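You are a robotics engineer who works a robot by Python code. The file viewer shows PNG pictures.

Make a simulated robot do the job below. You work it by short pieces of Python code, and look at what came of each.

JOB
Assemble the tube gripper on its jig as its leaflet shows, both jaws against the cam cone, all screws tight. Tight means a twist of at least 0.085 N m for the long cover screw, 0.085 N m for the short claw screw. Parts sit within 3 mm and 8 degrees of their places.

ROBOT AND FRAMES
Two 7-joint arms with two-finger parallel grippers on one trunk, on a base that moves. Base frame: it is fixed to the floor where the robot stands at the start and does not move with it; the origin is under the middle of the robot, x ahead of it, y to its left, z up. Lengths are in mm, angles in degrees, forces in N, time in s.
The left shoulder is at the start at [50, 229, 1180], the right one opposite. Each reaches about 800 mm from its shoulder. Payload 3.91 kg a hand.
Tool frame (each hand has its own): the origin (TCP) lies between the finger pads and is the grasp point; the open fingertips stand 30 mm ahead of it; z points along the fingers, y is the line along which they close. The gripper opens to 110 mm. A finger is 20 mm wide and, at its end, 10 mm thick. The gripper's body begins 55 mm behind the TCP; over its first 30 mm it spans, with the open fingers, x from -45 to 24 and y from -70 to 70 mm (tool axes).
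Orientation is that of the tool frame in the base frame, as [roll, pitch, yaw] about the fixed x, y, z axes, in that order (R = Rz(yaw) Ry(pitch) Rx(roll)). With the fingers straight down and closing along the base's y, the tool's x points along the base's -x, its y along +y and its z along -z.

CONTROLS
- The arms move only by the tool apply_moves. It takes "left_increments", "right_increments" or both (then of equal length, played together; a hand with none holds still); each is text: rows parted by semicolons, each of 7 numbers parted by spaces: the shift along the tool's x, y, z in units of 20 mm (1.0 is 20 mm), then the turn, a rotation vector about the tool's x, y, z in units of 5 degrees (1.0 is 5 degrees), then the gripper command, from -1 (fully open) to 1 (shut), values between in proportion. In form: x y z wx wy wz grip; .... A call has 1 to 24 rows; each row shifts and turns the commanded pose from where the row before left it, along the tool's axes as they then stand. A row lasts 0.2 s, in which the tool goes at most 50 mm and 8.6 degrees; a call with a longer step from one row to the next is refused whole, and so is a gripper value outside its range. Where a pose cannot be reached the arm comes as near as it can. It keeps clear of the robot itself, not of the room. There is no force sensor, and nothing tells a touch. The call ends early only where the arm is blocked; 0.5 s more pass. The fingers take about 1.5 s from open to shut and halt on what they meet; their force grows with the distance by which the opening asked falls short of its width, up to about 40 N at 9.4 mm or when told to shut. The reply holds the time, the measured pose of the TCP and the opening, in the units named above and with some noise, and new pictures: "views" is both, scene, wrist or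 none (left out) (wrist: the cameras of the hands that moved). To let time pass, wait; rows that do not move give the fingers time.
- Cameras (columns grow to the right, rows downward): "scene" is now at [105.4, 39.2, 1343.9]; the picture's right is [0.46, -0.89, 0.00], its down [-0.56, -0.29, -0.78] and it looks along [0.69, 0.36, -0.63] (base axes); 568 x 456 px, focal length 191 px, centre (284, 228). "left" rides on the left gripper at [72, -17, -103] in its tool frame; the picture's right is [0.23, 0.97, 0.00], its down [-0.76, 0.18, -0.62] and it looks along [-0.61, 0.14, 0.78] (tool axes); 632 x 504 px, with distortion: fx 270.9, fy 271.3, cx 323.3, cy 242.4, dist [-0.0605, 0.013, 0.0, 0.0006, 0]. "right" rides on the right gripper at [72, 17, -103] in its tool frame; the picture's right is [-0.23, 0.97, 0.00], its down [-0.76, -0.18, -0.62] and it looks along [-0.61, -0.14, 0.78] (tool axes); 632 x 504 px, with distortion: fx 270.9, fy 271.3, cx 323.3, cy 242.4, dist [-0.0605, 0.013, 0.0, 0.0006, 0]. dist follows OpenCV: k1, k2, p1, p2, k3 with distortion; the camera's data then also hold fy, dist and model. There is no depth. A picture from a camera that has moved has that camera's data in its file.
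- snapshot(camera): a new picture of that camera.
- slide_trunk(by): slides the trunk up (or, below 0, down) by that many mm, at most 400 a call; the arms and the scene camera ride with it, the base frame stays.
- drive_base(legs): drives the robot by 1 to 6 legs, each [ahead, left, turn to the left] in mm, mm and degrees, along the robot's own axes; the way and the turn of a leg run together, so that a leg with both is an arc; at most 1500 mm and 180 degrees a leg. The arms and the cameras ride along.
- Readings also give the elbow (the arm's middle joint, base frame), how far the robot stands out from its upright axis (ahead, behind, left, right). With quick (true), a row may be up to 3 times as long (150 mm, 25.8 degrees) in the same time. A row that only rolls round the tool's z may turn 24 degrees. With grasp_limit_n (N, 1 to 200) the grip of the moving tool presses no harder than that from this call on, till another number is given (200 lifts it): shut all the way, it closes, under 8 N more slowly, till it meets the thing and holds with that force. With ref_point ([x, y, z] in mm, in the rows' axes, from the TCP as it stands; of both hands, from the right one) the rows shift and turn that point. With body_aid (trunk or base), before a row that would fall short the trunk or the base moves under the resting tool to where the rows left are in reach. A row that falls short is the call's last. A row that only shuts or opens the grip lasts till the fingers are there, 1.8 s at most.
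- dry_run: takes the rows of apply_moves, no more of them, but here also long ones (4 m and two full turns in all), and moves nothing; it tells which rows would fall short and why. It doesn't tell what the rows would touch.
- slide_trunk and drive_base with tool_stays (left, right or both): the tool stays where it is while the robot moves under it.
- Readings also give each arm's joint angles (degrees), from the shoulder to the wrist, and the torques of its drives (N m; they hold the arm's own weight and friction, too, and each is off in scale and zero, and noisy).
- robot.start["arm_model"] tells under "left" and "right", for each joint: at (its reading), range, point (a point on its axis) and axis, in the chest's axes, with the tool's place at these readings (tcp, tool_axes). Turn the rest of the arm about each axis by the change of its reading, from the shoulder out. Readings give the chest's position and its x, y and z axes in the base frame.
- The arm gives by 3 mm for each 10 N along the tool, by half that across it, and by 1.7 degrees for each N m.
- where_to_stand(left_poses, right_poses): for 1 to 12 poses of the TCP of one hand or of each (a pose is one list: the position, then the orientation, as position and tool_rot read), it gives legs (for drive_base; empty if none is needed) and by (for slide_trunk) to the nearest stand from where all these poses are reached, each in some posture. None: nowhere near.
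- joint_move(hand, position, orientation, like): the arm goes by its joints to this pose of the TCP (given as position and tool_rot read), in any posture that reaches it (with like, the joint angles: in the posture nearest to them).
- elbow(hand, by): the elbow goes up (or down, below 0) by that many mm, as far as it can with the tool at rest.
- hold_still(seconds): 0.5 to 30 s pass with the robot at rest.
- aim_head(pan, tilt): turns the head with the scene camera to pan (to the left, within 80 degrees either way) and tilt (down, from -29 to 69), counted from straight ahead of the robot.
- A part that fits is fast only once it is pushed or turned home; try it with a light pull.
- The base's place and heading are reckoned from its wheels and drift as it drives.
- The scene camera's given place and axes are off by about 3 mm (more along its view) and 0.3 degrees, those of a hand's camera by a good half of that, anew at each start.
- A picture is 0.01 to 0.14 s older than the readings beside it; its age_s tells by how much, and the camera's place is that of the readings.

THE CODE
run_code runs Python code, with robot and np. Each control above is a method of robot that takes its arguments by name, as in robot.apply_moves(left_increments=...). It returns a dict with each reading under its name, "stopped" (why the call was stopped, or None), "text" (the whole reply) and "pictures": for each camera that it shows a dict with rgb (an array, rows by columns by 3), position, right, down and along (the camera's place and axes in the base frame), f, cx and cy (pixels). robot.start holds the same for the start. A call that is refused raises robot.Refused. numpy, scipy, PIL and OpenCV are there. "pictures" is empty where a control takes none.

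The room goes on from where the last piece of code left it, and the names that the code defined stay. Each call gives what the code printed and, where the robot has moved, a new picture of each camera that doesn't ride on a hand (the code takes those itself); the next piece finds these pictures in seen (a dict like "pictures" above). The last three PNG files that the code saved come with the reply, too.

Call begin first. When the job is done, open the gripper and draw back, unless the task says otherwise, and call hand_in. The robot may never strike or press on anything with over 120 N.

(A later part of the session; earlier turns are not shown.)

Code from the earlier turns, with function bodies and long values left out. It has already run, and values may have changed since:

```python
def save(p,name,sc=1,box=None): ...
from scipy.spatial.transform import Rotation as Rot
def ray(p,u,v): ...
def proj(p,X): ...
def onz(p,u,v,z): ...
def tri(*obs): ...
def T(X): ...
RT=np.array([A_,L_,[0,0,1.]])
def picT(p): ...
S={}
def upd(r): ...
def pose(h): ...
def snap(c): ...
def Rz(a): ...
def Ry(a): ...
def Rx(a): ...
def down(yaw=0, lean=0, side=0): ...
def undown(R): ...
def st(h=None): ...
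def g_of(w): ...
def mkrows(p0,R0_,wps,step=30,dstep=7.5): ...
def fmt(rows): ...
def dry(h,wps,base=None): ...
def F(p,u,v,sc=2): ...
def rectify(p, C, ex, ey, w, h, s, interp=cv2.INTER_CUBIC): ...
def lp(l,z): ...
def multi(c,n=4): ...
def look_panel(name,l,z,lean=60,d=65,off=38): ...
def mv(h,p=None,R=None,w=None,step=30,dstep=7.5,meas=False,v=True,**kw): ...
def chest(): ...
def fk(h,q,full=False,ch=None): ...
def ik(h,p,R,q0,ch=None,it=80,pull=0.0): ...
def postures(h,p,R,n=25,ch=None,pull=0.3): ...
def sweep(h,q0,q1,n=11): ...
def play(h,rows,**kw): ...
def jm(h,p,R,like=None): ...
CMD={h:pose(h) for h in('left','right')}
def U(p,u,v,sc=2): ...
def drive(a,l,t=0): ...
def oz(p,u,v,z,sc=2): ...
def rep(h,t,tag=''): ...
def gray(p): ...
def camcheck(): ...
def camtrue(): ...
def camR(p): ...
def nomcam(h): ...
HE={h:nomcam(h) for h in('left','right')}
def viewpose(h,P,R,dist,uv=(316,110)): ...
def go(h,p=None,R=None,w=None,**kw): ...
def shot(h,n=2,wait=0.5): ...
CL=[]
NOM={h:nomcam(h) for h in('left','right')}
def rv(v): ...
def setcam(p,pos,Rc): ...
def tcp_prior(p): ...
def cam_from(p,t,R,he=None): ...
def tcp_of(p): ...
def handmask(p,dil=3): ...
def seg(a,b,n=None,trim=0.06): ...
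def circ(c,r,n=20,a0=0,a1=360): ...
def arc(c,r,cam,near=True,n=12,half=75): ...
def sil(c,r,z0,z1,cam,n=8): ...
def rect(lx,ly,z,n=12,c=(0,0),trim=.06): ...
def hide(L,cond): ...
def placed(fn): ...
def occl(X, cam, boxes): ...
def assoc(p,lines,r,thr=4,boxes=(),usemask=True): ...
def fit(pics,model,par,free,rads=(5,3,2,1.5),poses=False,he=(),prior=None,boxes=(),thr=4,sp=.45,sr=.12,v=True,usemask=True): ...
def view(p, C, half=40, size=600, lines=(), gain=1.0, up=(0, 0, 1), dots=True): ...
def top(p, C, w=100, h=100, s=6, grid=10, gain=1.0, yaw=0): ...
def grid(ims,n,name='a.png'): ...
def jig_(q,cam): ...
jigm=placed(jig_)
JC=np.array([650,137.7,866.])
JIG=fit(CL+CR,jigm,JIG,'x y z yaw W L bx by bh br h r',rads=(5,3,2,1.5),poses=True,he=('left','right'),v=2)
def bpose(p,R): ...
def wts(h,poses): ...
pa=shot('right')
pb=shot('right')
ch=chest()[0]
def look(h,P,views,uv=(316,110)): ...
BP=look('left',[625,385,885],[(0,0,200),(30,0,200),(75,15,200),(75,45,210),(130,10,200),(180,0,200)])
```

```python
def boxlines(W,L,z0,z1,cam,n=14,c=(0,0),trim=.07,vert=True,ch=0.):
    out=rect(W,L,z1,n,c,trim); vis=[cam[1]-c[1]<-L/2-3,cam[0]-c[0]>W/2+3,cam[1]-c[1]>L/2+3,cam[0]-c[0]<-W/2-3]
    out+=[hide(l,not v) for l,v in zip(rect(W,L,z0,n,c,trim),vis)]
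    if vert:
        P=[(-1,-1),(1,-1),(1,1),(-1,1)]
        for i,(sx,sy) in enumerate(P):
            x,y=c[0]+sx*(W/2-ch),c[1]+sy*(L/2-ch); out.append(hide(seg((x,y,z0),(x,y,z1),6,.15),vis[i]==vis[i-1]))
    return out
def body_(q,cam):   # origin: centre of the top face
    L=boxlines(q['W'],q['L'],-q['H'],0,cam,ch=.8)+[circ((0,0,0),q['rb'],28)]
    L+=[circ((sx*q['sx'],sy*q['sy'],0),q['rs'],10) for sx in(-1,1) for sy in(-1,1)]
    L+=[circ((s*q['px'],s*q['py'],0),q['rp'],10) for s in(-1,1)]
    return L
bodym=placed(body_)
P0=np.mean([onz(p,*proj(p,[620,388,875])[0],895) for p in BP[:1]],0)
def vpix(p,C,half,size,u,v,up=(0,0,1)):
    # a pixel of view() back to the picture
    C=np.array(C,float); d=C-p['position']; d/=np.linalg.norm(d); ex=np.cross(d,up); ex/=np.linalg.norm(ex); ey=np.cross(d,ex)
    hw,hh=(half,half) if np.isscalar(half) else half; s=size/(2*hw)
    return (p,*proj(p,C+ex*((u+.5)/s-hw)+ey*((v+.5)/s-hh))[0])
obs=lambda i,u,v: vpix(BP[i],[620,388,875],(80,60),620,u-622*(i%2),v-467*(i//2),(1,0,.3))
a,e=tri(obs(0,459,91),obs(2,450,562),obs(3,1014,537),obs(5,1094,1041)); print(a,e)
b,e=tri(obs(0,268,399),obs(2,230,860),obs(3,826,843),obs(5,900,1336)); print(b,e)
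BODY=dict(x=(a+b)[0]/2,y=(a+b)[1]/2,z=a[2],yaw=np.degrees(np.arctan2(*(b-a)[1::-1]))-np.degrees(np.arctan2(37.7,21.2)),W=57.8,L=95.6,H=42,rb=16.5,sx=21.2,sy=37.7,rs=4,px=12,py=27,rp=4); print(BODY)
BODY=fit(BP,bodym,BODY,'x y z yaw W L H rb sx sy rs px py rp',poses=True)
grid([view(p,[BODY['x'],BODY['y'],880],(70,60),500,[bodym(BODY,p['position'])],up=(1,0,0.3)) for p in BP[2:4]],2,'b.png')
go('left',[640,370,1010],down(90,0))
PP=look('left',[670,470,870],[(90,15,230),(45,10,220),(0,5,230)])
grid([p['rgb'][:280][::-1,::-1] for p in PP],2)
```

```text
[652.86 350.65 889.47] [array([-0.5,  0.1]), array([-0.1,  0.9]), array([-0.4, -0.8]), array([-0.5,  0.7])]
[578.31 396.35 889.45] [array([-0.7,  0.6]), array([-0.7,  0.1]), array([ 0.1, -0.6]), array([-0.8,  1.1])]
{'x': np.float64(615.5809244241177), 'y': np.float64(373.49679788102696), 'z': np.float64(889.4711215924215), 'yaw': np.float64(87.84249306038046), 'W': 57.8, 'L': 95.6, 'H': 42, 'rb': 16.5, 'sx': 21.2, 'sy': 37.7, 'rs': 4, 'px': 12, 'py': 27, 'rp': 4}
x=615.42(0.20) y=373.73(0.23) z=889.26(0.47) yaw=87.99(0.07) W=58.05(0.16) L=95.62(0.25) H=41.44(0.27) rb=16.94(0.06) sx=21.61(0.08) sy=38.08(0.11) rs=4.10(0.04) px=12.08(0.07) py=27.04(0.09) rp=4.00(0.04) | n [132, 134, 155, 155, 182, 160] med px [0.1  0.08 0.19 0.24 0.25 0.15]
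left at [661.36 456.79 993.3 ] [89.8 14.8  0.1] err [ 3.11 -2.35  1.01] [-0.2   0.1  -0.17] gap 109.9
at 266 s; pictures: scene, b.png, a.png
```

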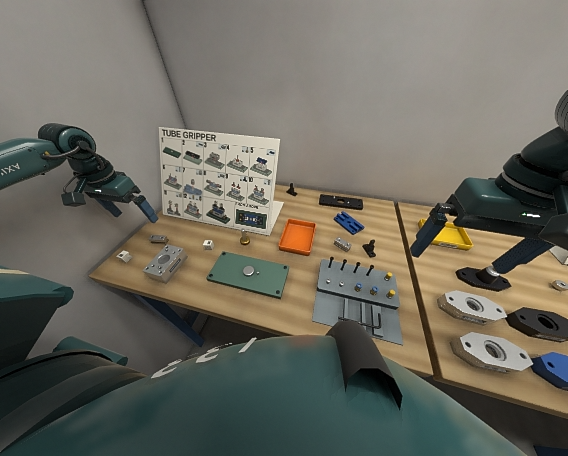

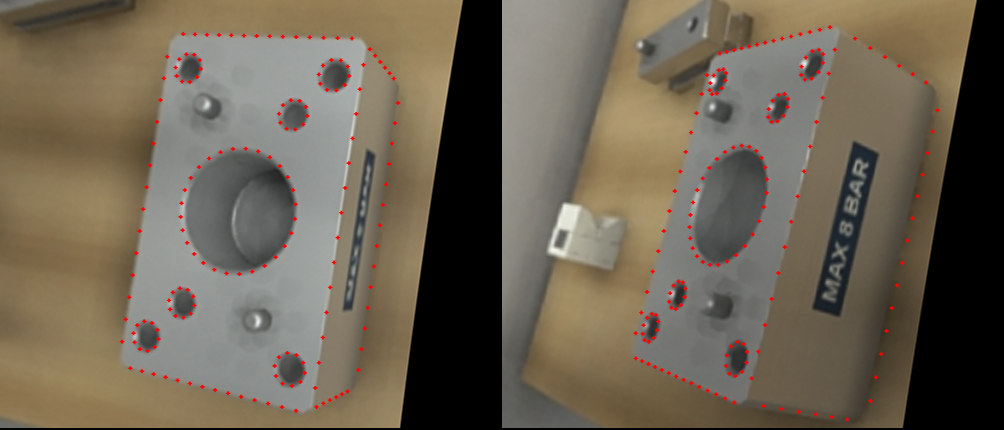

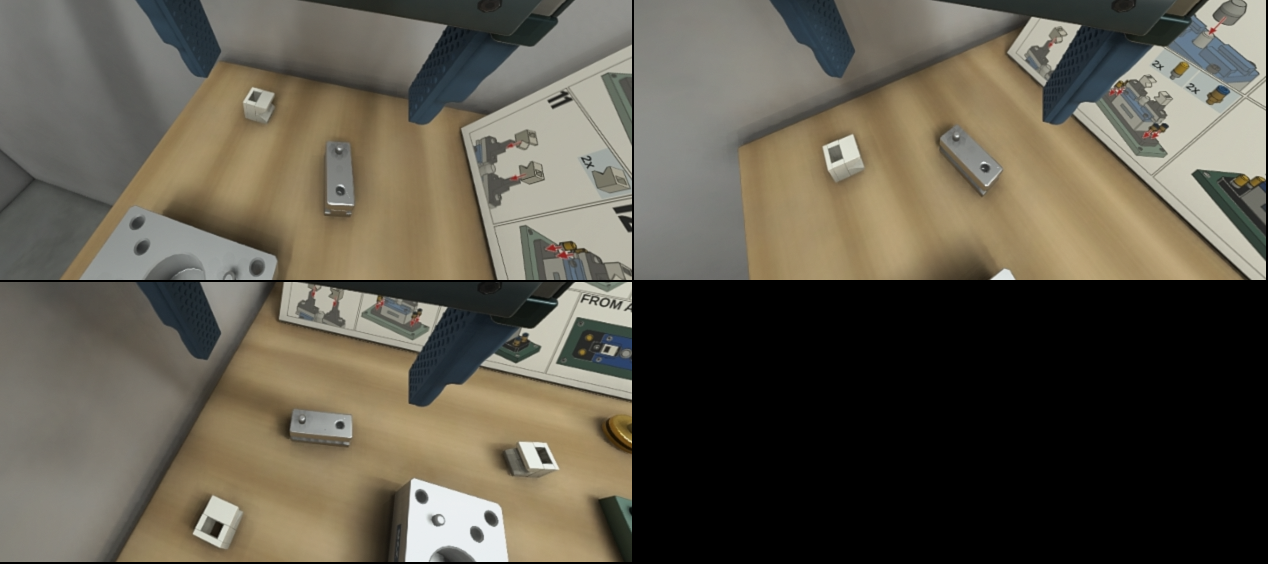

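```python
print('left table edge',[onz(PP[0],631-u,279-v,850) for u,v in [(222,62),(480,113)]],onz(PP[1],631-(741-634),279-147,850))
go('left',[640,350,1080],down(0,0)); go('left',[640,60,1130],down(0,0)); go('right',[640,-260,1150],down(0,0)); st()
print(S['stands out'])
drive(0,20,0); drive(0,0,60); st(); print(S['stands out'])
```

```text
left table edge [array([539.07, 575.8 , 850.  ]), array([835.49, 576.33, 850.  ])] [534.88 576.89 850.  ]
left at [ 643.27  346.05 1077.2 ] [2.4 0.5 0.1] err [ 3.27 -3.95 -2.8 ] [ 0.11 -0.5   2.4 ] gap 109.9
left at [ 656.56   56.69 1127.4 ] [2.5 0.3 0.3] err [16.56 -3.31 -2.6 ] [ 0.31 -0.29  2.5 ] gap 109.9
left [ 656.55   57.01 1127.2 ] [2.3 0.3 0.3] gap 109.9 q [105.0, 36.4, -79.7, 113.6, -71.2, 102.5, -96.7] elb [ 593.45  338.88 1246.9 ]
right [ 640.21 -260.67 1150.9 ] [-0.2 -0.   0.4] gap 110.3 q [111.0, 53.2, -81.6, 117.6, -66.0, 105.5, -111.6] elb [ 515.11 -522.44 1253.6 ]
[415.0, 295.0, 459.0, 528.0]
chest [ 284.91  -33.49 1176.  ] heading -0.5 []
chest [ 284.5   -33.79 1176.  ] heading 59.1 []
left [ 377.21  341.26 1127.1 ] [62.1  0.3  0.3] gap 109.9 q [105.0, 36.4, -79.7, 113.7, -71.2, 102.5, -96.7] elb [ 100.13  429.7  1248.8 ]
right [ 642.73  168.5  1150.6 ] [59.4 -0.3  0.4] gap 110.3 q [111.0, 53.2, -81.6, 117.7, -66.0, 105.5, -111.5] elb [ 805.32  -69.47 1254.2 ]
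[415.0, 295.0, 460.0, 527.0]
at 275 s; pictures: scene
```

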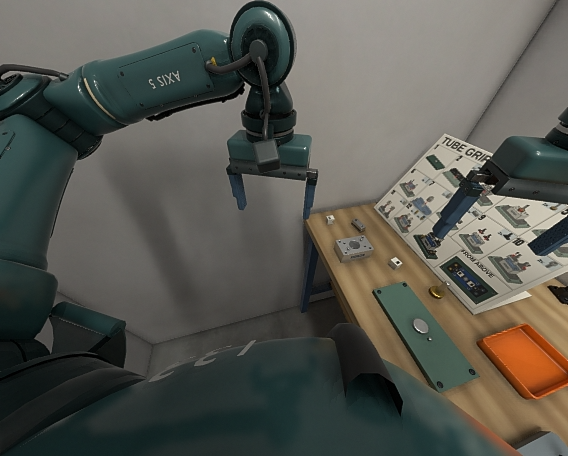

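```python
def sync(h,al=1.0):
    p,R=pose(h); c,Rc=CMD[h]
    CMD[h]=(c+al*(p-c),Rot.from_rotvec(al*Rot.from_matrix(R@Rc.T).as_rotvec()).as_matrix()@Rc)
def perr(h):
    p,R=pose(h); c,Rc=CMD[h]; return p-c,Rot.from_matrix(R@Rc.T).as_rotvec(degrees=True)
def fly(h,p=None,R=None,w=None,**kw):
    p=CMD[h][0].copy() if p is None else np.array(p,float); R=CMD[h][1].copy() if R is None else R
    go(h,p,R,w,**kw); e,a=perr(h)
    if np.linalg.norm(e)>2.5 or np.linalg.norm(a)>.5:
        upd(robot.hold_still(seconds=0.5)); sync(h); go(h,p,R)
    else: sync(h,.35)
def look(h,P,views,uv=(316,110)):
    out=[]
    for yaw,lean,dist in views:
        R=down(yaw,lean); t=viewpose(h,P,R,dist,uv)
        try: fly(h,t,R)
        except Exception as e: print(yaw,lean,str(e)[:100]); continue
        p=shot(h); cam_from(p,*tcp_prior(p)); out.append(p)
    return out
def step(da,dl,turn=0):
    hd=np.radians(S['robot x, y, heading'][2]-16.6); drive(da*np.cos(hd)+dl*np.sin(hd),-da*np.sin(hd)+dl*np.cos(hd),turn)
step(48,25); st()
r=upd(robot.aim_head(pan=-50,tilt=42))
JB=look('right',JC,[(0,-10,300),(90,-15,300)])
J2=fit(JB,jigm,JIG,'x y z yaw',rads=(14,8,4,2),poses=True)
FP=look('right',[1000,-90,865],[(60,10,300),(20,15,260),(-20,10,260)])
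grid([p['rgb'][:300][::-1,::-1] for p in FP+JB[:1]],2); st('right')
```

```text
chest [ 331.9    -8.16 1174.8 ] heading 58.9 []
left [ 425.28  367.73 1128.  ] [62.   0.4  0.3] gap 109.9 q [105.0, 36.4, -79.7, 113.6, -71.2, 102.5, -96.7] elb [ 145.82  456.26 1249.  ]
right [ 690.33  193.76 1150.2 ] [59.4 -0.2  0.4] gap 110.3 q [111.0, 53.2, -81.6, 117.7, -66.0, 105.5, -111.6] elb [ 853.87  -46.27 1248.9 ]
x=652.01(0.42) y=132.71(0.43) z=865.52(0.39) yaw=-1.04(0.10) | n [168, 121] med px [0.23 0.17]
60 10 right hand would fall short: row 6, 7, 8 (row 6: joint 7 at its end (1 is at the shoulder); short by
right [ 994.75  -85.45 1014.8 ] [-20.   10.   -0.1] gap 110.3 q [91.6, 108.2, -86.0, 103.3, -98.9, 92.7, -106.6] elb [ 772.77 -300.81 1174.2 ]
at 291 s; pictures: scene, a.png
```

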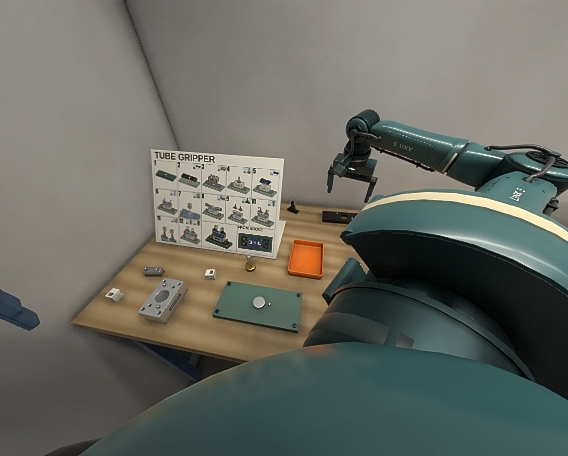

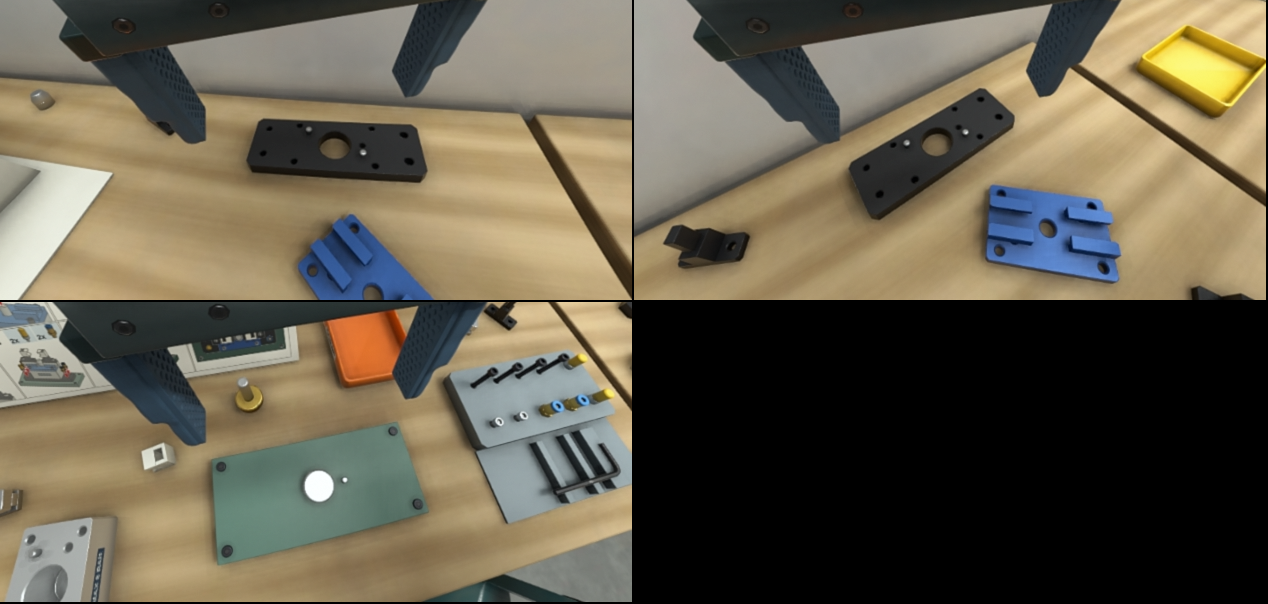

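```python
OT=np.zeros(3)
def picT(p):
    q=dict(p)
    for k in ('position','right','down','along'): q[k]=RT@np.array(p[k],float)
    q['position']=q['position']+OT
    return q
def pose(h): return RT@np.array(S[h+'_position'],float)+OT, RT@Rot.from_euler('xyz',S[h+'_tool_rot'],degrees=True).as_matrix()
def chest(): return RT@np.array(S['chest position'],float)+OT, RT@np.array(S['chest axes'],float).T
def bpose(p,R): return [float(x) for x in RT.T@(np.array(p,float)-OT)]+[float(x) for x in Rot.from_matrix(RT.T@R).as_euler('xyz',degrees=True)]
def elb(h): return RT@np.array(S[h+'_elbow'],float)+OT
def st(h=None):
    for hh in ([h] if h else ['left','right']):
        p,R=pose(hh); print(hh,p,undown(R),'gap',S[hh+'_finger_gap'],'q',S[hh+'_joint angles'],'elb',elb(hh).round())
def heading(): c=chest()[1][:,0]; return np.degrees(np.arctan2(c[1],c[0]))
def jm(h,p,R,like=None):
    kw={} if like is None else {'like':[float(x) for x in like]}; b=bpose(p,R)
    r=upd(robot.joint_move(hand=h,position=b[:3],orientation=b[3:],**kw))
    CMD[h]=(np.array(p,float),R.copy()); sync(h,.5); st(h); return r
def drive(a,l,t=0):
    r=upd(robot.drive_base(legs=[[float(a),float(l),float(t)]]))
    for h in('left','right'): CMD[h]=pose(h)
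    print('chest',chest()[0],'heading',heading(),[x for x in r['text'].split('\n') if x.split(':')[0] not in S])
def step(da,dl,turn=0):
    hd=np.radians(heading()); drive(da*np.cos(hd)+dl*np.sin(hd),-da*np.sin(hd)+dl*np.cos(hd),turn)
J0=np.array([650,138,865.7])
def reframe(J,pics=()):
    global RT,OT
    Q=Rz(-J['yaw']); t=J0-Q@[J['x'],J['y'],J['z']]; t[2]=0
    RT=Q@RT; OT=Q@OT+t
    for h in CMD: CMD[h]=(Q@CMD[h][0]+t,Q@CMD[h][1])
    for p in pics:
        setcam(p,Q@p['position']+t,Q@camR(p)); p['tcp']=(Q@p['tcp'][0]+t,Q@p['tcp'][1]); p['given']=(Q@p['given'][0]+t,Q@p['given'][1])
    print('reframed by',Q@J0+t-J0,-J['yaw'])
v_=Rz(-JIG['yaw'])@[BODY['x']-JIG['x'],BODY['y']-JIG['y'],0]+J0; BODY.update(x=v_[0],y=v_[1],yaw=BODY['yaw']-JIG['yaw'])
JIG.update(x=650.,y=138.,z=865.7,yaw=0.)
reframe(J2,FP+JB)
for p,R in [([1000,-50,1000],down(70,30)),([1075,305,880],down(70,50)),([1050,-93,882],down(90,0)),([1050,-93,882],down(-90,0)),([1070,110,900],down(90,0))]:
    print(p,undown(R))
    for o in postures('right',p,R,n=14): print('   ',np.round(o[0]),o[1].round(),o[2].round())
```

```text
reframed by [-2.11  5.25  0.  ] 1.036153967743341
[1000, -50, 1000] [70. 30.  0.]
    34.0 [ 118.   22.  105.  102.  -88.  -81. -133.] [ 799.   70. 1300.]
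    23.0 [ 35. 124. -68. 102. -38.  37. 129.] [ 747. -284. 1309.]
    22.0 [-34.  54.  65. 102.  79. -93. -29.] [ 740. -284. 1030.]
    18.0 [ 17. 129. -63. 102. -14.  32. 111.] [ 754. -244. 1348.]
    5.0 [ -17.  142.  -62.  102. -133.  -40. -116.] [ 774. -115. 1394.]
[1075, 305, 880] [70. 50.  0.]
    54.0 [ 42.  49. -33.  56.  77. -40. -27.] [ 831.  -60. 1029.]
    54.0 [ 37.  31.   8.  56.  48. -58. -39.] [783.  -8. 974.]
    42.0 [ 41.  19.  30.  56.  30. -66. -51.] [754.  44. 968.]
    36.0 [  80.   57. -111.   56.  -41.   17.  136.] [ 863.  -47. 1136.]
    29.0 [ 55.   6.  63.  56.   1. -71. -70.] [ 729.  117. 1006.]
    22.0 [ 80.   5. 112.  56. 142.  63.  83.] [ 747.  159. 1116.]
[1050, -93, 882] [90. -0.  0.]
    45.0 [ 46.  98. -73.  76. -78.  65. 127.] [ 820. -243. 1194.]
    40.0 [ 86.  25. 106.  76.  90.  75.  48.] [ 820.   84. 1151.]
    34.0 [-24. 113. -34.  76. -42.  46. 114.] [ 838. -171. 1270.]
    32.0 [  77.   23.   99.   76.  -80.  -83. -131.] [ 812.   86. 1110.]
    25.0 [-29.  70.  34.  77.  72. -90. -54.] [ 796. -254. 1081.]
    8.0 [ -58.  138.  -47.   76. -147.  -43. -112.] [ 844.  -20. 1278.]
    1.0 [158.  68. 146.  76. 137. -47. -65.] [ 837. -175. 1268.]
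[1050, -93, 882] [-90.  -0.   0.]
    41.0 [ -8. 106. -37.  76. -58.  53. -58.] [ 831. -207. 1244.]
    40.0 [  86.   25.  107.   76.   90.   74. -132.] [ 820.   84. 1152.]
    34.0 [ 80.  23. 101.  76. -83. -81.  49.] [ 814.   87. 1122.]
    28.0 [ -34.   72.   35.   76. -105.   87.  -53.] [ 799. -257. 1095.]
    7.0 [ -59.  138.  -48.   76. -144.  -44.   66.] [ 843.  -15. 1276.]
[1070, 110, 900] [90. -0.  0.]
    34.0 [83. 11. 98. 58. 92. 81. 80.] [ 775.  139. 1138.]
    32.0 [ 75.  68. -85.  58. -90.  80. 140.] [ 865. -104. 1142.]
    30.0 [ 80.  11.  92.  58. -81. -85. -99.] [ 772.  138. 1120.]
at 291 s; pictures: none, as the robot has not moved
```

```python
print('back edge',onz(FP[0],631-10,299-79,850),onz(FP[0],631-240,299-94,850),onz(FP[0],631-520,299-114,850))
fly('right',[930,-110,1030],down(-90,0)); FP+=look('right',[990,-110,865],[(-90,0,240),(-130,-10,260),(-180,-25,260)])
fly('right',[930,-110,1030],down(-180,0)); fly('right',[930,-110,1030],down(-270,0)); st('right')
FP+=look('right',[1000,-100,865],[(-270,0,240)])
fly('right',[1010,20,1020],down(90,25)); GP=[shot('right')]; st('right')
for p in GP: cam_from(p,*tcp_prior(p))
save(GP[0]['rgb'][:320][::-1,::-1],'a.png',2)
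```

```text
back edge [1116.95  424.8   850.  ] [1122.14   35.23  850.  ] [1117.61 -303.46  850.  ]
right [ 928.86 -111.11 1028.3 ] [90.04 -0.    0.2 ] gap 110.3 q [85.0, 120.0, -80.5, 111.8, -85.6, 93.9, 142.2] elb [ 731. -338. 1196.]
right [1010.7    18.38 1018.8 ] [89.94 25.    0.2 ] gap 110.3 q [88.6, 102.7, -86.9, 91.4, -72.6, 73.2, 136.6] elb [ 798. -272. 1182.]
at 309 s; pictures: scene, a.png
```

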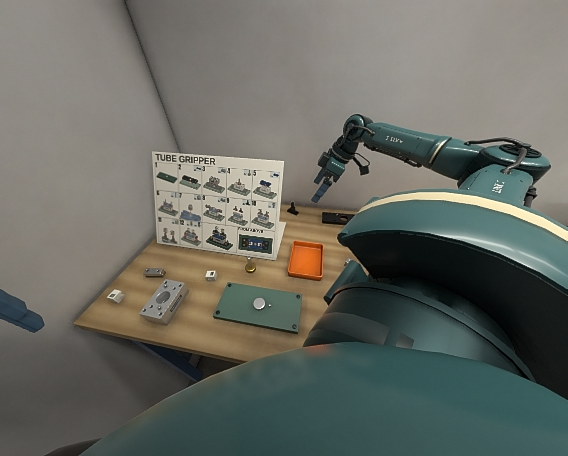

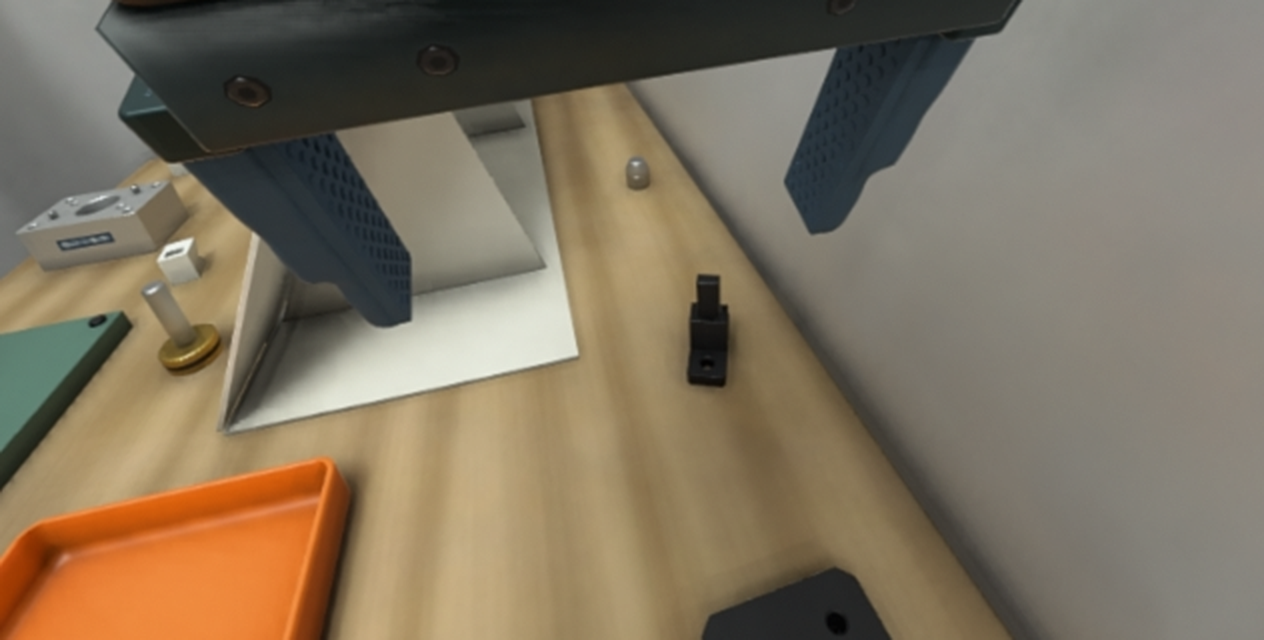

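```python
fly('right',[1025,70,1040],down(90,65)); GP.append(shot('right'))
fly('right',[1020,120,985],down(90,30)); GP.append(shot('right')); st('right')
for p in GP: cam_from(p,*tcp_prior(p))
save(GP[1]['rgb'][:320][::-1,::-1],'a.png',2); save(GP[2]['rgb'][:320][::-1,::-1],'b.png',2)
```

```text
right [1019.13  120.57  984.  ] [89.84 29.6  -0.2 ] gap 110.3 q [88.9, 89.3, -94.0, 86.0, -71.9, 60.5, 141.6] elb [ 837. -212. 1177.]
at 315 s; pictures: scene, a.png, b.png
```

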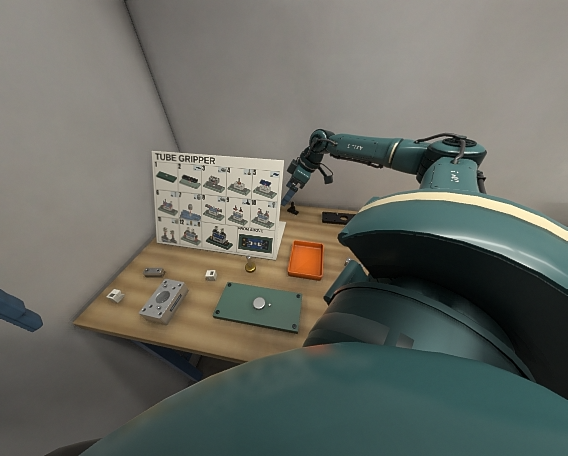

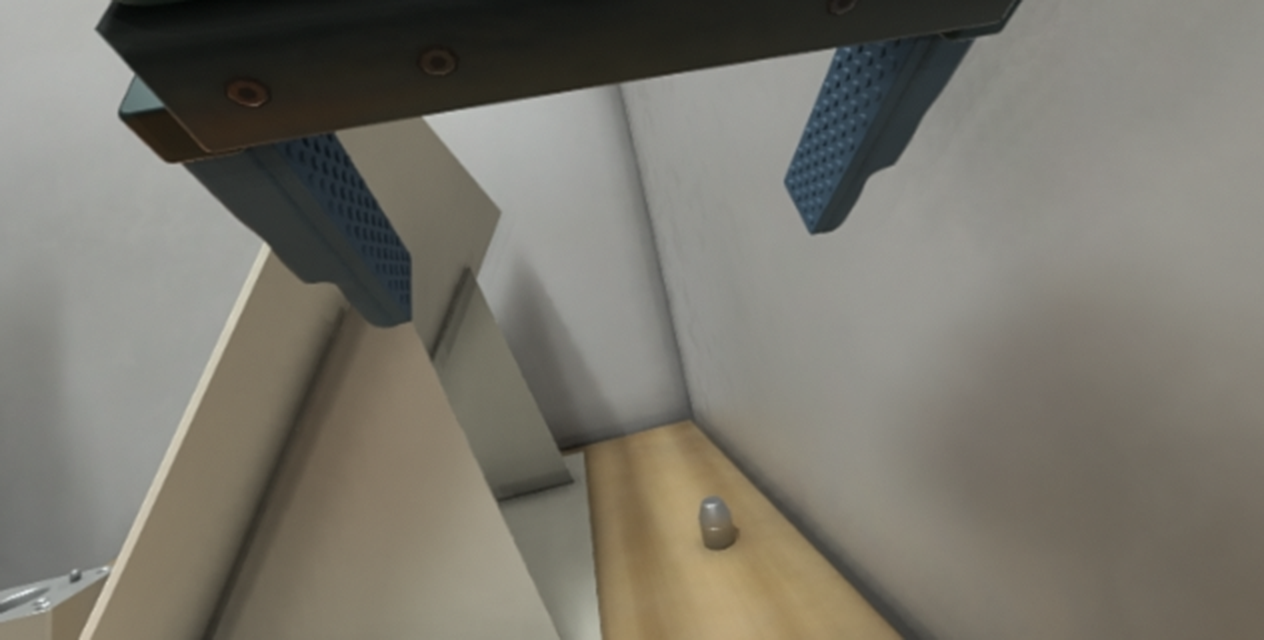

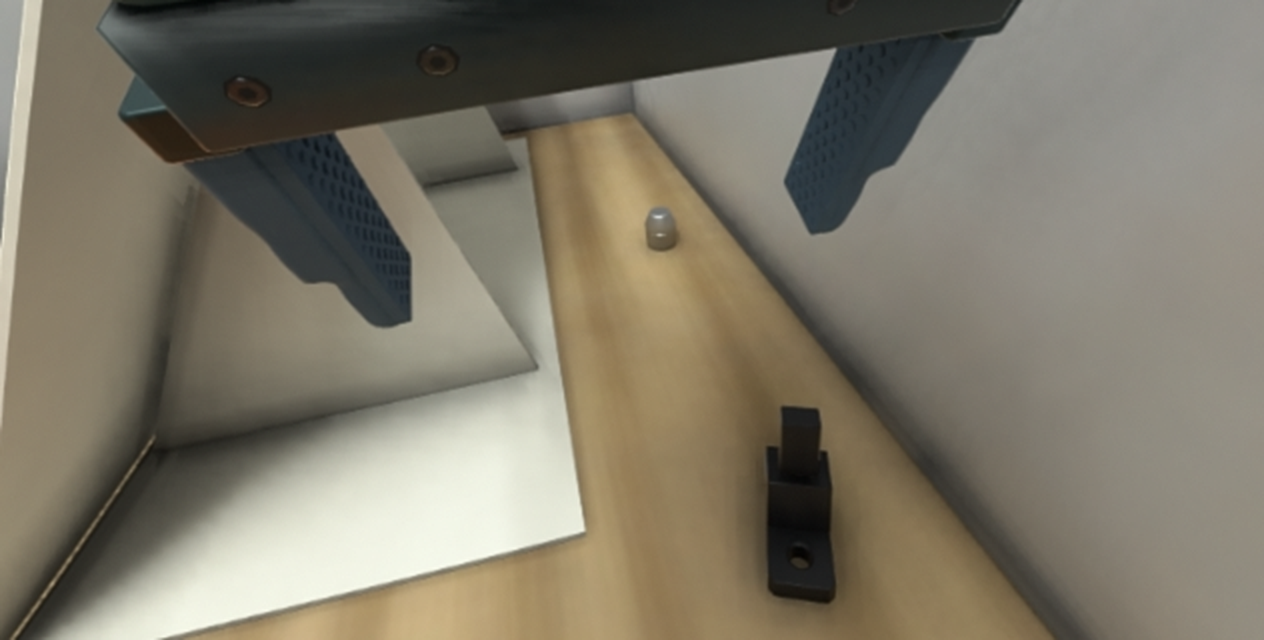

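```python
def F3(p,u,v,sc=2,H=320): return (p,631-((u+.5)/sc-.5),H-1-((v+.5)/sc-.5))
print('cone top',tri(F3(GP[0],637,160),F3(GP[1],712,502),F3(GP[2],660,213),(FP[0],631-38,299-93)))
print('cone foot',onz(*F3(GP[2],662,240),850))
print('prop foot',tri(F3(GP[0],545,266),F3(GP[2],537,370)), onz(*F3(GP[2],537,370),852),onz(*F3(GP[2],517,168),852))
print('table corner',onz(*F3(GP[1],692,420),850),onz(*F3(GP[2],633,113),850),onz(*F3(GP[2],1055,638),850))
def onl(p,u,v,l): o,d=ray(p,u,v); return o+d*(l-o[1])/d[1]
for l in(580,590,600): print('corner',l,onl(*F3(GP[1],620,86),l),onl(*F3(GP[1],685,385),l),onl(*F3(GP[2],635,95),l))
print('prop edge',onl(*F3(GP[1],412,322),213),onl(*F3(GP[1],563,638),213),'board top far',onl(*F3(GP[1],501,211),560))
print('board near edge',onl(*F3(GP[1],268,250),135),onl(*F3(GP[1],92,638),135))
print('claw top',tri(F3(GP[0],709,277),F3(GP[2],801,411)))
save(np.hstack([view(GP[2],[1075,305,862],25,500),view(GP[2],[1070,112,872],35,500,gain=2)]),'a.png')
```

```text
cone top (array([1074.23,  299.41,  873.47]), [array([ 0.5, -0.7]), array([-0.1, -0.1]), array([-0.6,  0.6]), array([0.3, 0.3])])
cone foot [1074.2   304.06  850.  ]
prop foot (array([986.3 , 192.97, 868.72]), [array([0.2, 0. ]), array([-0.2, -0. ])]) [984.65 211.38 852.  ] [985.69 468.17 852.  ]
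table corner [1121.14  571.17  850.  ] [1119.64  571.68  850.  ] [1117.05   61.34  850.  ]
corner 580 [1125.74  580.   1246.53] [1123.54  580.    885.45] [1125.8   580.    867.78]
corner 590 [1127.56  590.   1250.14] [1125.33  590.    883.38] [1127.98  590.    864.78]
corner 600 [1129.38  600.   1253.74] [1127.12  600.    881.31] [1130.15  600.    861.78]
prop edge [ 938.01  213.   1016.67] [981.72 213.   871.42] board top far [ 957.59  560.   1116.04]
board near edge [ 914.6   135.   1049.59] [856.12 135.   946.21]
claw top (array([1069.47,  118.33,  895.59]), [array([ 0.4, -0.4]), array([-0.7,  0.7])])
at 315 s; pictures: a.png
```

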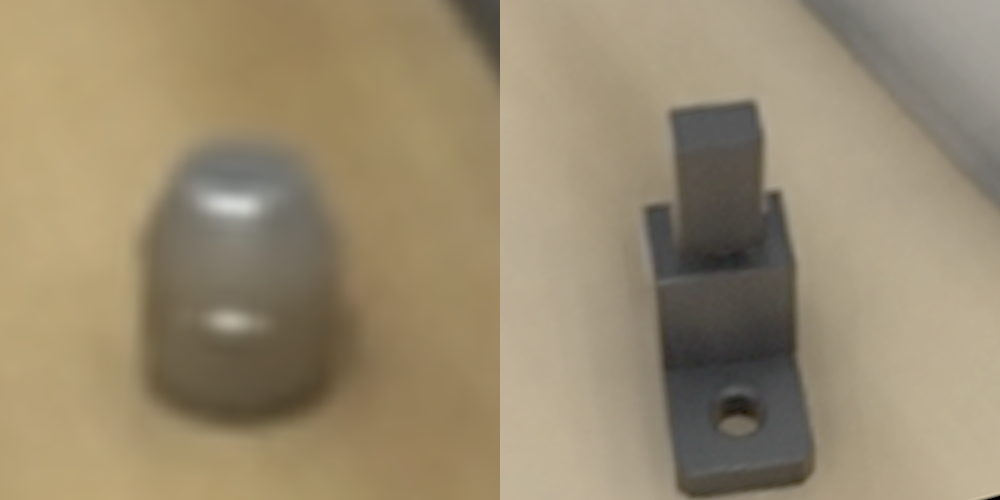

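```python
def boxpts(x,y,z,n=5):
    g=np.array(np.meshgrid(np.linspace(*x,n),np.linspace(*y,n),np.linspace(*z,n))).reshape(3,-1).T
    lo=np.array([x[0],y[0],z[0]]);hi=np.array([x[1],y[1],z[1]]); return g[((g==lo)|(g==hi)).sum(1)>=2]
def handpts(h,gap):
    s=-1 if h=='left' else 1; g=gap/2; P={}
    P['fing']=np.vstack([boxpts((-10,10),sorted((k*g,k*(g+10))),(8,30),3) for k in(-1,1)]+[boxpts((-10,10),sorted((k*g,k*(g+15))),(-55,8),4) for k in(-1,1)])
    P['body']=np.vstack([boxpts((-28,24),(-62,62),(-112,-55),7),boxpts((-45,-20),(-30,30),(-112,-55),4)])
    a=np.linspace(0,2*np.pi,16,endpoint=False)
    P['neck']=np.vstack([np.stack([42*np.cos(a),42*np.sin(a),0*a+z],1) for z in(-115,-135,-155)])
    c,Rc=NOM[h]; P['cam']=boxpts((-24,24),(-20,20),(-36,2),4)@Rc.T+c
    return P
r=upd(robot.aim_head(pan=0,tilt=25)); ph=picT(r['pictures']['scene'])
t_,R_=pose('left'); HP=handpts('left',110)
im=view(ph,t_+[0,0,90],170,900,[[v@R_.T+t_] for v in HP.values()],gain=1.5); save(im,'a.png')
q=setcam(dict(CL[0]),*HE['left'])
for uv in[(122,245),(522,309),(72,324),(565,372)]:
    o,d=ray(q,*uv); print(o+d*(24-o[0])/d[0])
```

```text
[ 24.   -53.21 -57.19]
[ 24.    52.16 -56.65]
[ 24.   -50.22 -77.85]
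[ 24.    52.39 -74.97]
at 316 s; pictures: scene, a.png
```

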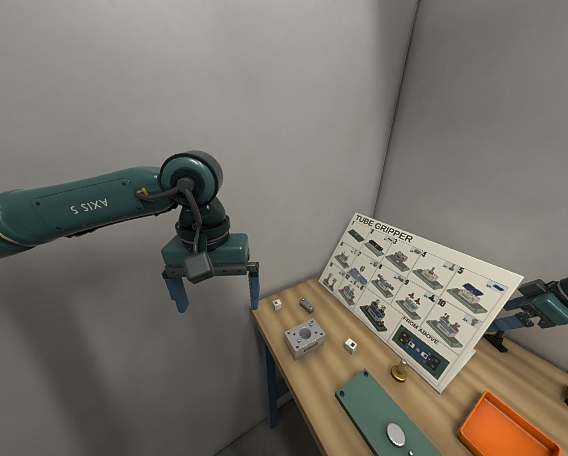

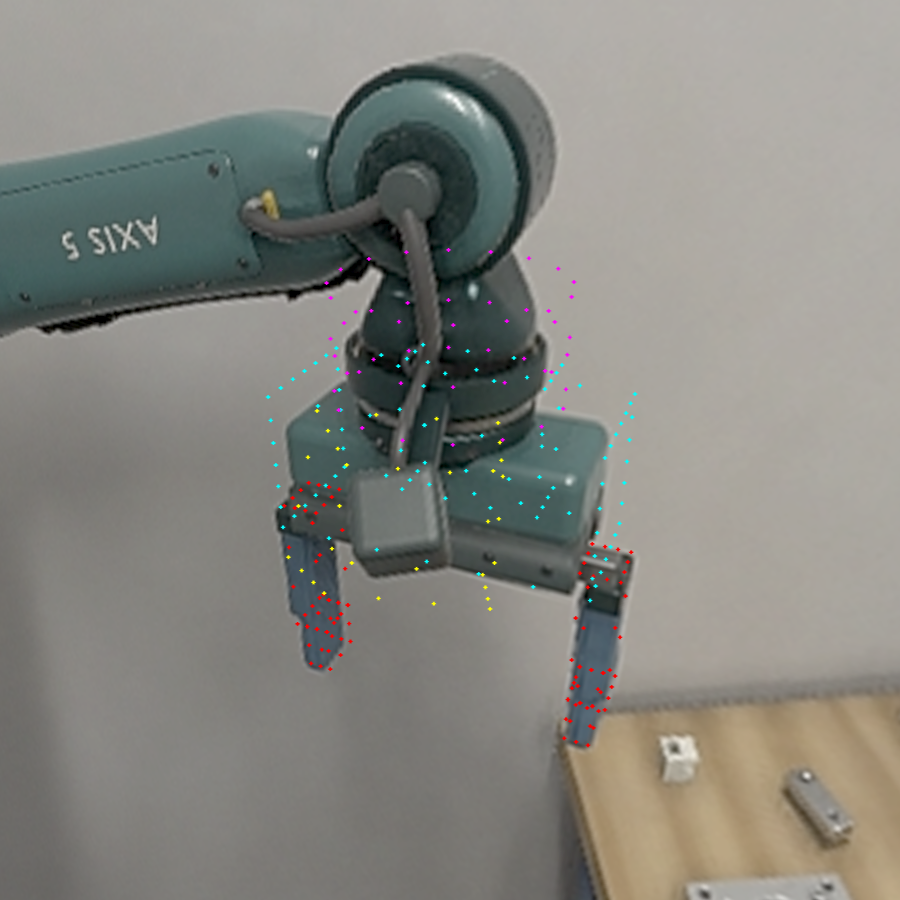

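```python
from scipy.spatial import cKDTree
def handpts(h,gap):
    g=gap/2; P={}
    P['fing']=np.vstack([boxpts((-10,10),sorted((k*g,k*(g+10))),(8,30),3) for k in(-1,1)]+[boxpts((-10,10),sorted((k*g,k*(g+15))),(-55,8),5) for k in(-1,1)])
    P['body']=boxpts((-45,24),(-55,55),(-108,-55),9)
    a=np.linspace(0,2*np.pi,16,endpoint=False)
    P['neck']=np.vstack([np.stack([36*np.cos(a),36*np.sin(a),0*a+z],1) for z in(-115,-135,-155)])
    c,Rc=NOM[h]; P['cam']=np.vstack([boxpts((-17,17),(-17,17),(-30,2),4)@Rc.T+c,seg(c,[30,0,-135],6)])
    return P
def quad(a,b,c,n=70):
    a,b,c=map(np.array,(a,b,c)); u,v=np.meshgrid(np.linspace(0,1,n),np.linspace(0,1,n)); return a+u.reshape(-1,1)*(b-a)+v.reshape(-1,1)*(c-a)
def tria(a,b,c,n=50):
    a,b,c=map(np.array,(a,b,c)); u,v=np.meshgrid(np.linspace(0,1,n),np.linspace(0,1,n)); k=(u+v<=1); return a+u[k][:,None]*(b-a)+v[k][:,None]*(c-a)
OBS=np.vstack([quad((802,132,850),(802,560,850),(957,132,1118),100)]+[tria((815,l,850),(987,l,850),(926,l,1060)) for l in(211,470)])
OBT=cKDTree(OBS)
def clear(h,p,R,gap,q=None):
    out={}
    for k,v in handpts(h,gap).items():
        X=v@R.T+p; out[k]=(OBT.query(X)[0].min(),1122-X[:,0].max(),X[:,2].min()-850)
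    w=p-190*R[:,2]; out['wrist']=(OBT.query(w)[0]-58,1122-w[0]-58,w[2]-850-58)
    if q is not None:
        pts=fk(h,q,True)[2]; X=seg(pts[3],pts[5],20,0); out['fore']=(OBT.query(X)[0].min()-48,1122-X[:,0].max()-48,X[:,2].min()-850-48)
        X=seg(pts[1],pts[3],20,0); out['upper']=(OBT.query(X)[0].min()-70,1122-X[:,0].max()-70,X[:,2].min()-850-70)
    return out
def cs(o): return ' '.join('%s %d/%d/%d'%(k,*v) for k,v in o.items())
print('leaflet/wall/table')
for yaw in(70,75,80,85):
    for lean in(30,40,50):
        R=down(yaw,lean); zg=852.5+10*np.sin(np.radians(lean))+12*np.cos(np.radians(lean)); p=np.array([1074,301,zg])-18*R[:,2]
        q,e=ik('right',p,R,S['right_joint angles']); print(yaw,lean,'e%.0f'%e,q.round(),cs(clear('right',p,R,40,q)))
for yaw,lean in[(0,5),(0,10),(180,0),(180,-5),(70,30)]:
    R=down(yaw,lean); p=np.array([1069.5,118,888])-20*R[:,2]
    q,e=ik('right',p,R,[85,90,-85,90,-85,90,50 if yaw==180 else (140 if yaw==70 else -120)]); print(yaw,lean,'e%.0f'%e,q.round(),cs(clear('right',p,R,40,q)))
```

```text
leaflet/wall/table
70 30 e0 [ 79.  53. -99.  48. -73.  44. 160.] fing 83/13/2 body 48/-4/69 neck 66/35/115 cam 33/84/68 wrist 46/25/140 fore -15/35/150 upper 109/192/215
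70 40 e0 [  77.   58. -100.   57.  -69.   30.  158.] fing 73/14/2 body 32/0/58 neck 53/42/96 cam 30/90/45 wrist 38/35/119 fore 5/45/129 upper 134/188/213
70 50 e0 [ 72.  62. -97.  61. -59.  18. 147.] fing 64/14/2 body 20/5/46 neck 43/48/75 cam 27/92/20 wrist 36/44/93 fore 24/54/103 upper 152/189/203
75 30 e0 [ 78.  52. -98.  45. -68.  46. 150.] fing 82/13/2 body 49/-5/69 neck 71/29/115 cam 44/75/68 wrist 55/16/140 fore -12/26/150 upper 106/193/212
75 40 e0 [ 76.  57. -97.  53. -61.  34. 145.] fing 72/13/2 body 36/-1/58 neck 60/35/96 cam 41/79/45 wrist 49/24/119 fore 10/34/129 upper 130/189/209
75 50 e0 [ 70.  61. -93.  57. -48.  23. 131.] fing 64/14/2 body 27/1/46 neck 51/39/75 cam 38/81/20 wrist 49/31/93 fore 31/41/103 upper 149/190/197
80 30 e0 [ 78.  50. -96.  41. -64.  49. 141.] fing 82/12/2 body 52/-6/69 neck 76/24/115 cam 55/65/68 wrist 62/8/140 fore -10/18/150 upper 100/195/209
80 40 e0 [ 75.  56. -96.  48. -55.  38. 134.] fing 73/13/2 body 42/-4/58 neck 67/27/96 cam 52/67/45 wrist 60/13/119 fore 14/23/129 upper 124/191/205
80 50 e0 [ 69.  59. -91.  52. -40.  30. 119.] fing 65/13/2 body 34/-1/46 neck 60/30/75 cam 49/69/20 wrist 61/17/93 fore 37/27/103 upper 142/191/192
85 30 e0 [ 77.  48. -95.  36. -60.  52. 132.] fing 82/12/2 body 56/-7/69 neck 81/17/115 cam 65/55/68 wrist 70/0/140 fore -11/9/150 upper 93/198/206
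85 40 e0 [ 74.  54. -94.  43. -50.  43. 124.] fing 75/13/2 body 47/-5/58 neck 74/19/96 cam 63/56/45 wrist 71/1/119 fore 16/11/129 upper 116/193/200
85 50 e0 [ 68.  57. -90.  46. -35.  36. 110.] fing 68/13/2 body 41/-4/46 neck 69/21/75 cam 60/57/20 wrist 73/3/93 fore 40/13/103 upper 132/193/188
0 5 e0 [  79.   69.  -90.   64.  -93.   76. -124.] fing 100/41/27 body 89/14/110 neck 83/28/169 cam 47/98/140 wrist 39/12/189 fore 34/22/199 upper 191/187/233
0 10 e0 [  79.   72.  -91.   70.  -98.   73. -119.] fing 99/40/26 body 83/21/107 neck 73/40/164 cam 43/111/131 wrist 22/30/186 fore 24/40/196 upper 203/188/234
180 0 e0 [ 79.  67. -90.  57. -88.  80.  50.] fing 99/42/28 body 77/28/113 neck 94/16/173 cam 164/-54/148 wrist 57/-5/190 fore 43/4/200 upper 177/186/231
180 -5 e0 [ 79.  69. -90.  64. -93.  76.  56.] fing 100/41/27 body 71/35/108 neck 83/28/169 cam 152/-42/155 wrist 39/12/189 fore 34/22/199 upper 191/187/233
70 30 e0 [ 75.  85. -94.  78. -75.  43. 156.] fing 96/18/24 body 95/0/90 neck 111/40/136 cam 155/89/90 wrist 86/30/161 fore 96/40/171 upper 277/207/244
at 316 s; pictures: none, as the robot has not moved
```

```python
fly('right',[1000,0,1020],down(90,20)); fly('right',[900,-120,1020],down(90,0))
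NP=look('right',[818,-150,870],[(90,0,200),(90,35,190),(140,0,200),(180,-5,200),(230,0,200),(270,-20,200),(-30,0,200)])
st('right')
grid([view(p,[818,-150,870],(75,45),620,gain=1.6) for p in NP],2)
```

```text
right at [ 996.21    2.49 1021.1 ] [89.94 20.   -0.3 ] err [-3.79  2.49  1.1 ] [-0.   -0.28 -0.17] gap 110.3
180 -5 right hand would fall short: row 3 (row 3: joint 2, 4 at its end (1 is at the shoulder); short by 5.
right [ 841.78 -166.58  960.5 ] [-30.06  -0.1    0.1 ] gap 110.3 q [26.2, 141.4, -80.2, 128.6, -64.4, 35.8, -111.2] elb [ 689. -267. 1386.]
at 340 s; pictures: scene, a.png
```

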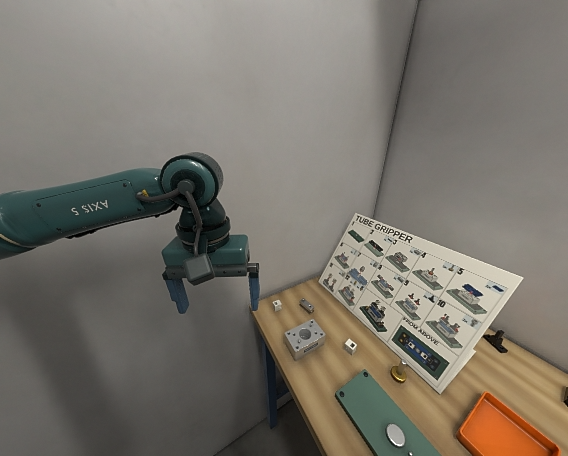

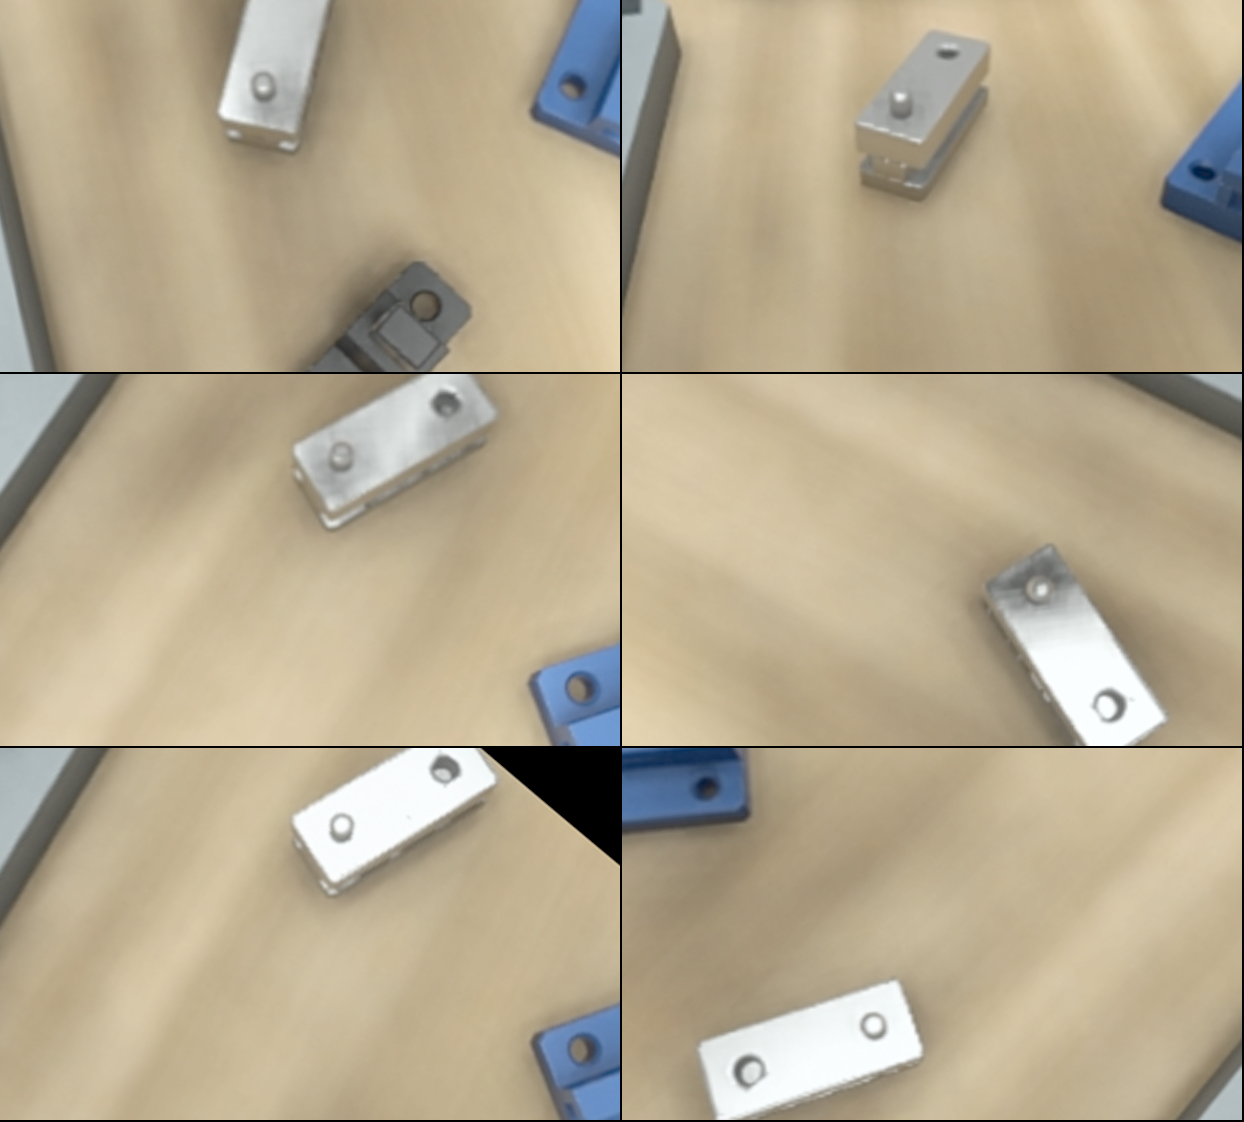

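```python
o=lambda i,u,v: vpix(NP[i],[818,-150,870],(75,45),620,u-622*(i%2),v-374*(i//2))
jh,e=tri(o(1,947,51),o(2,446,403),o(3,1108,705),o(5,749,1071)); print(jh,e)
jp,e=tri(o(0,262,83),o(1,901,97),o(3,1041,590),o(5,873,1025)); print(jp,e)
cc=onz(*o(0,400,345),880); print(cc)
grid([view(p,[cc[0],cc[1]-3,872],35,410,gain=2.2) for p in NP]+[view(NP[1],[jh[0]-5,jh[1]-12,862],25,410,gain=1.3),view(NP[2],[jh[0]-5,jh[1]-12,862],30,410,gain=1.2),view(PP[1],[700,460,862],32,410,gain=1.2)],3)
```

```text
[828.13 -97.71 872.58] [array([-0.3, -1. ]), array([-0.9,  0.8]), array([-1.1,  1.9]), array([0.4, 1.6])]
[ 813.26 -123.79  877.15] [array([1. , 0.2]), array([-0.7, -0.3]), array([-0. ,  0.9]), array([1. , 0.7])]
[ 825.96 -192.41  880.  ]
at 340 s; pictures: a.png
```

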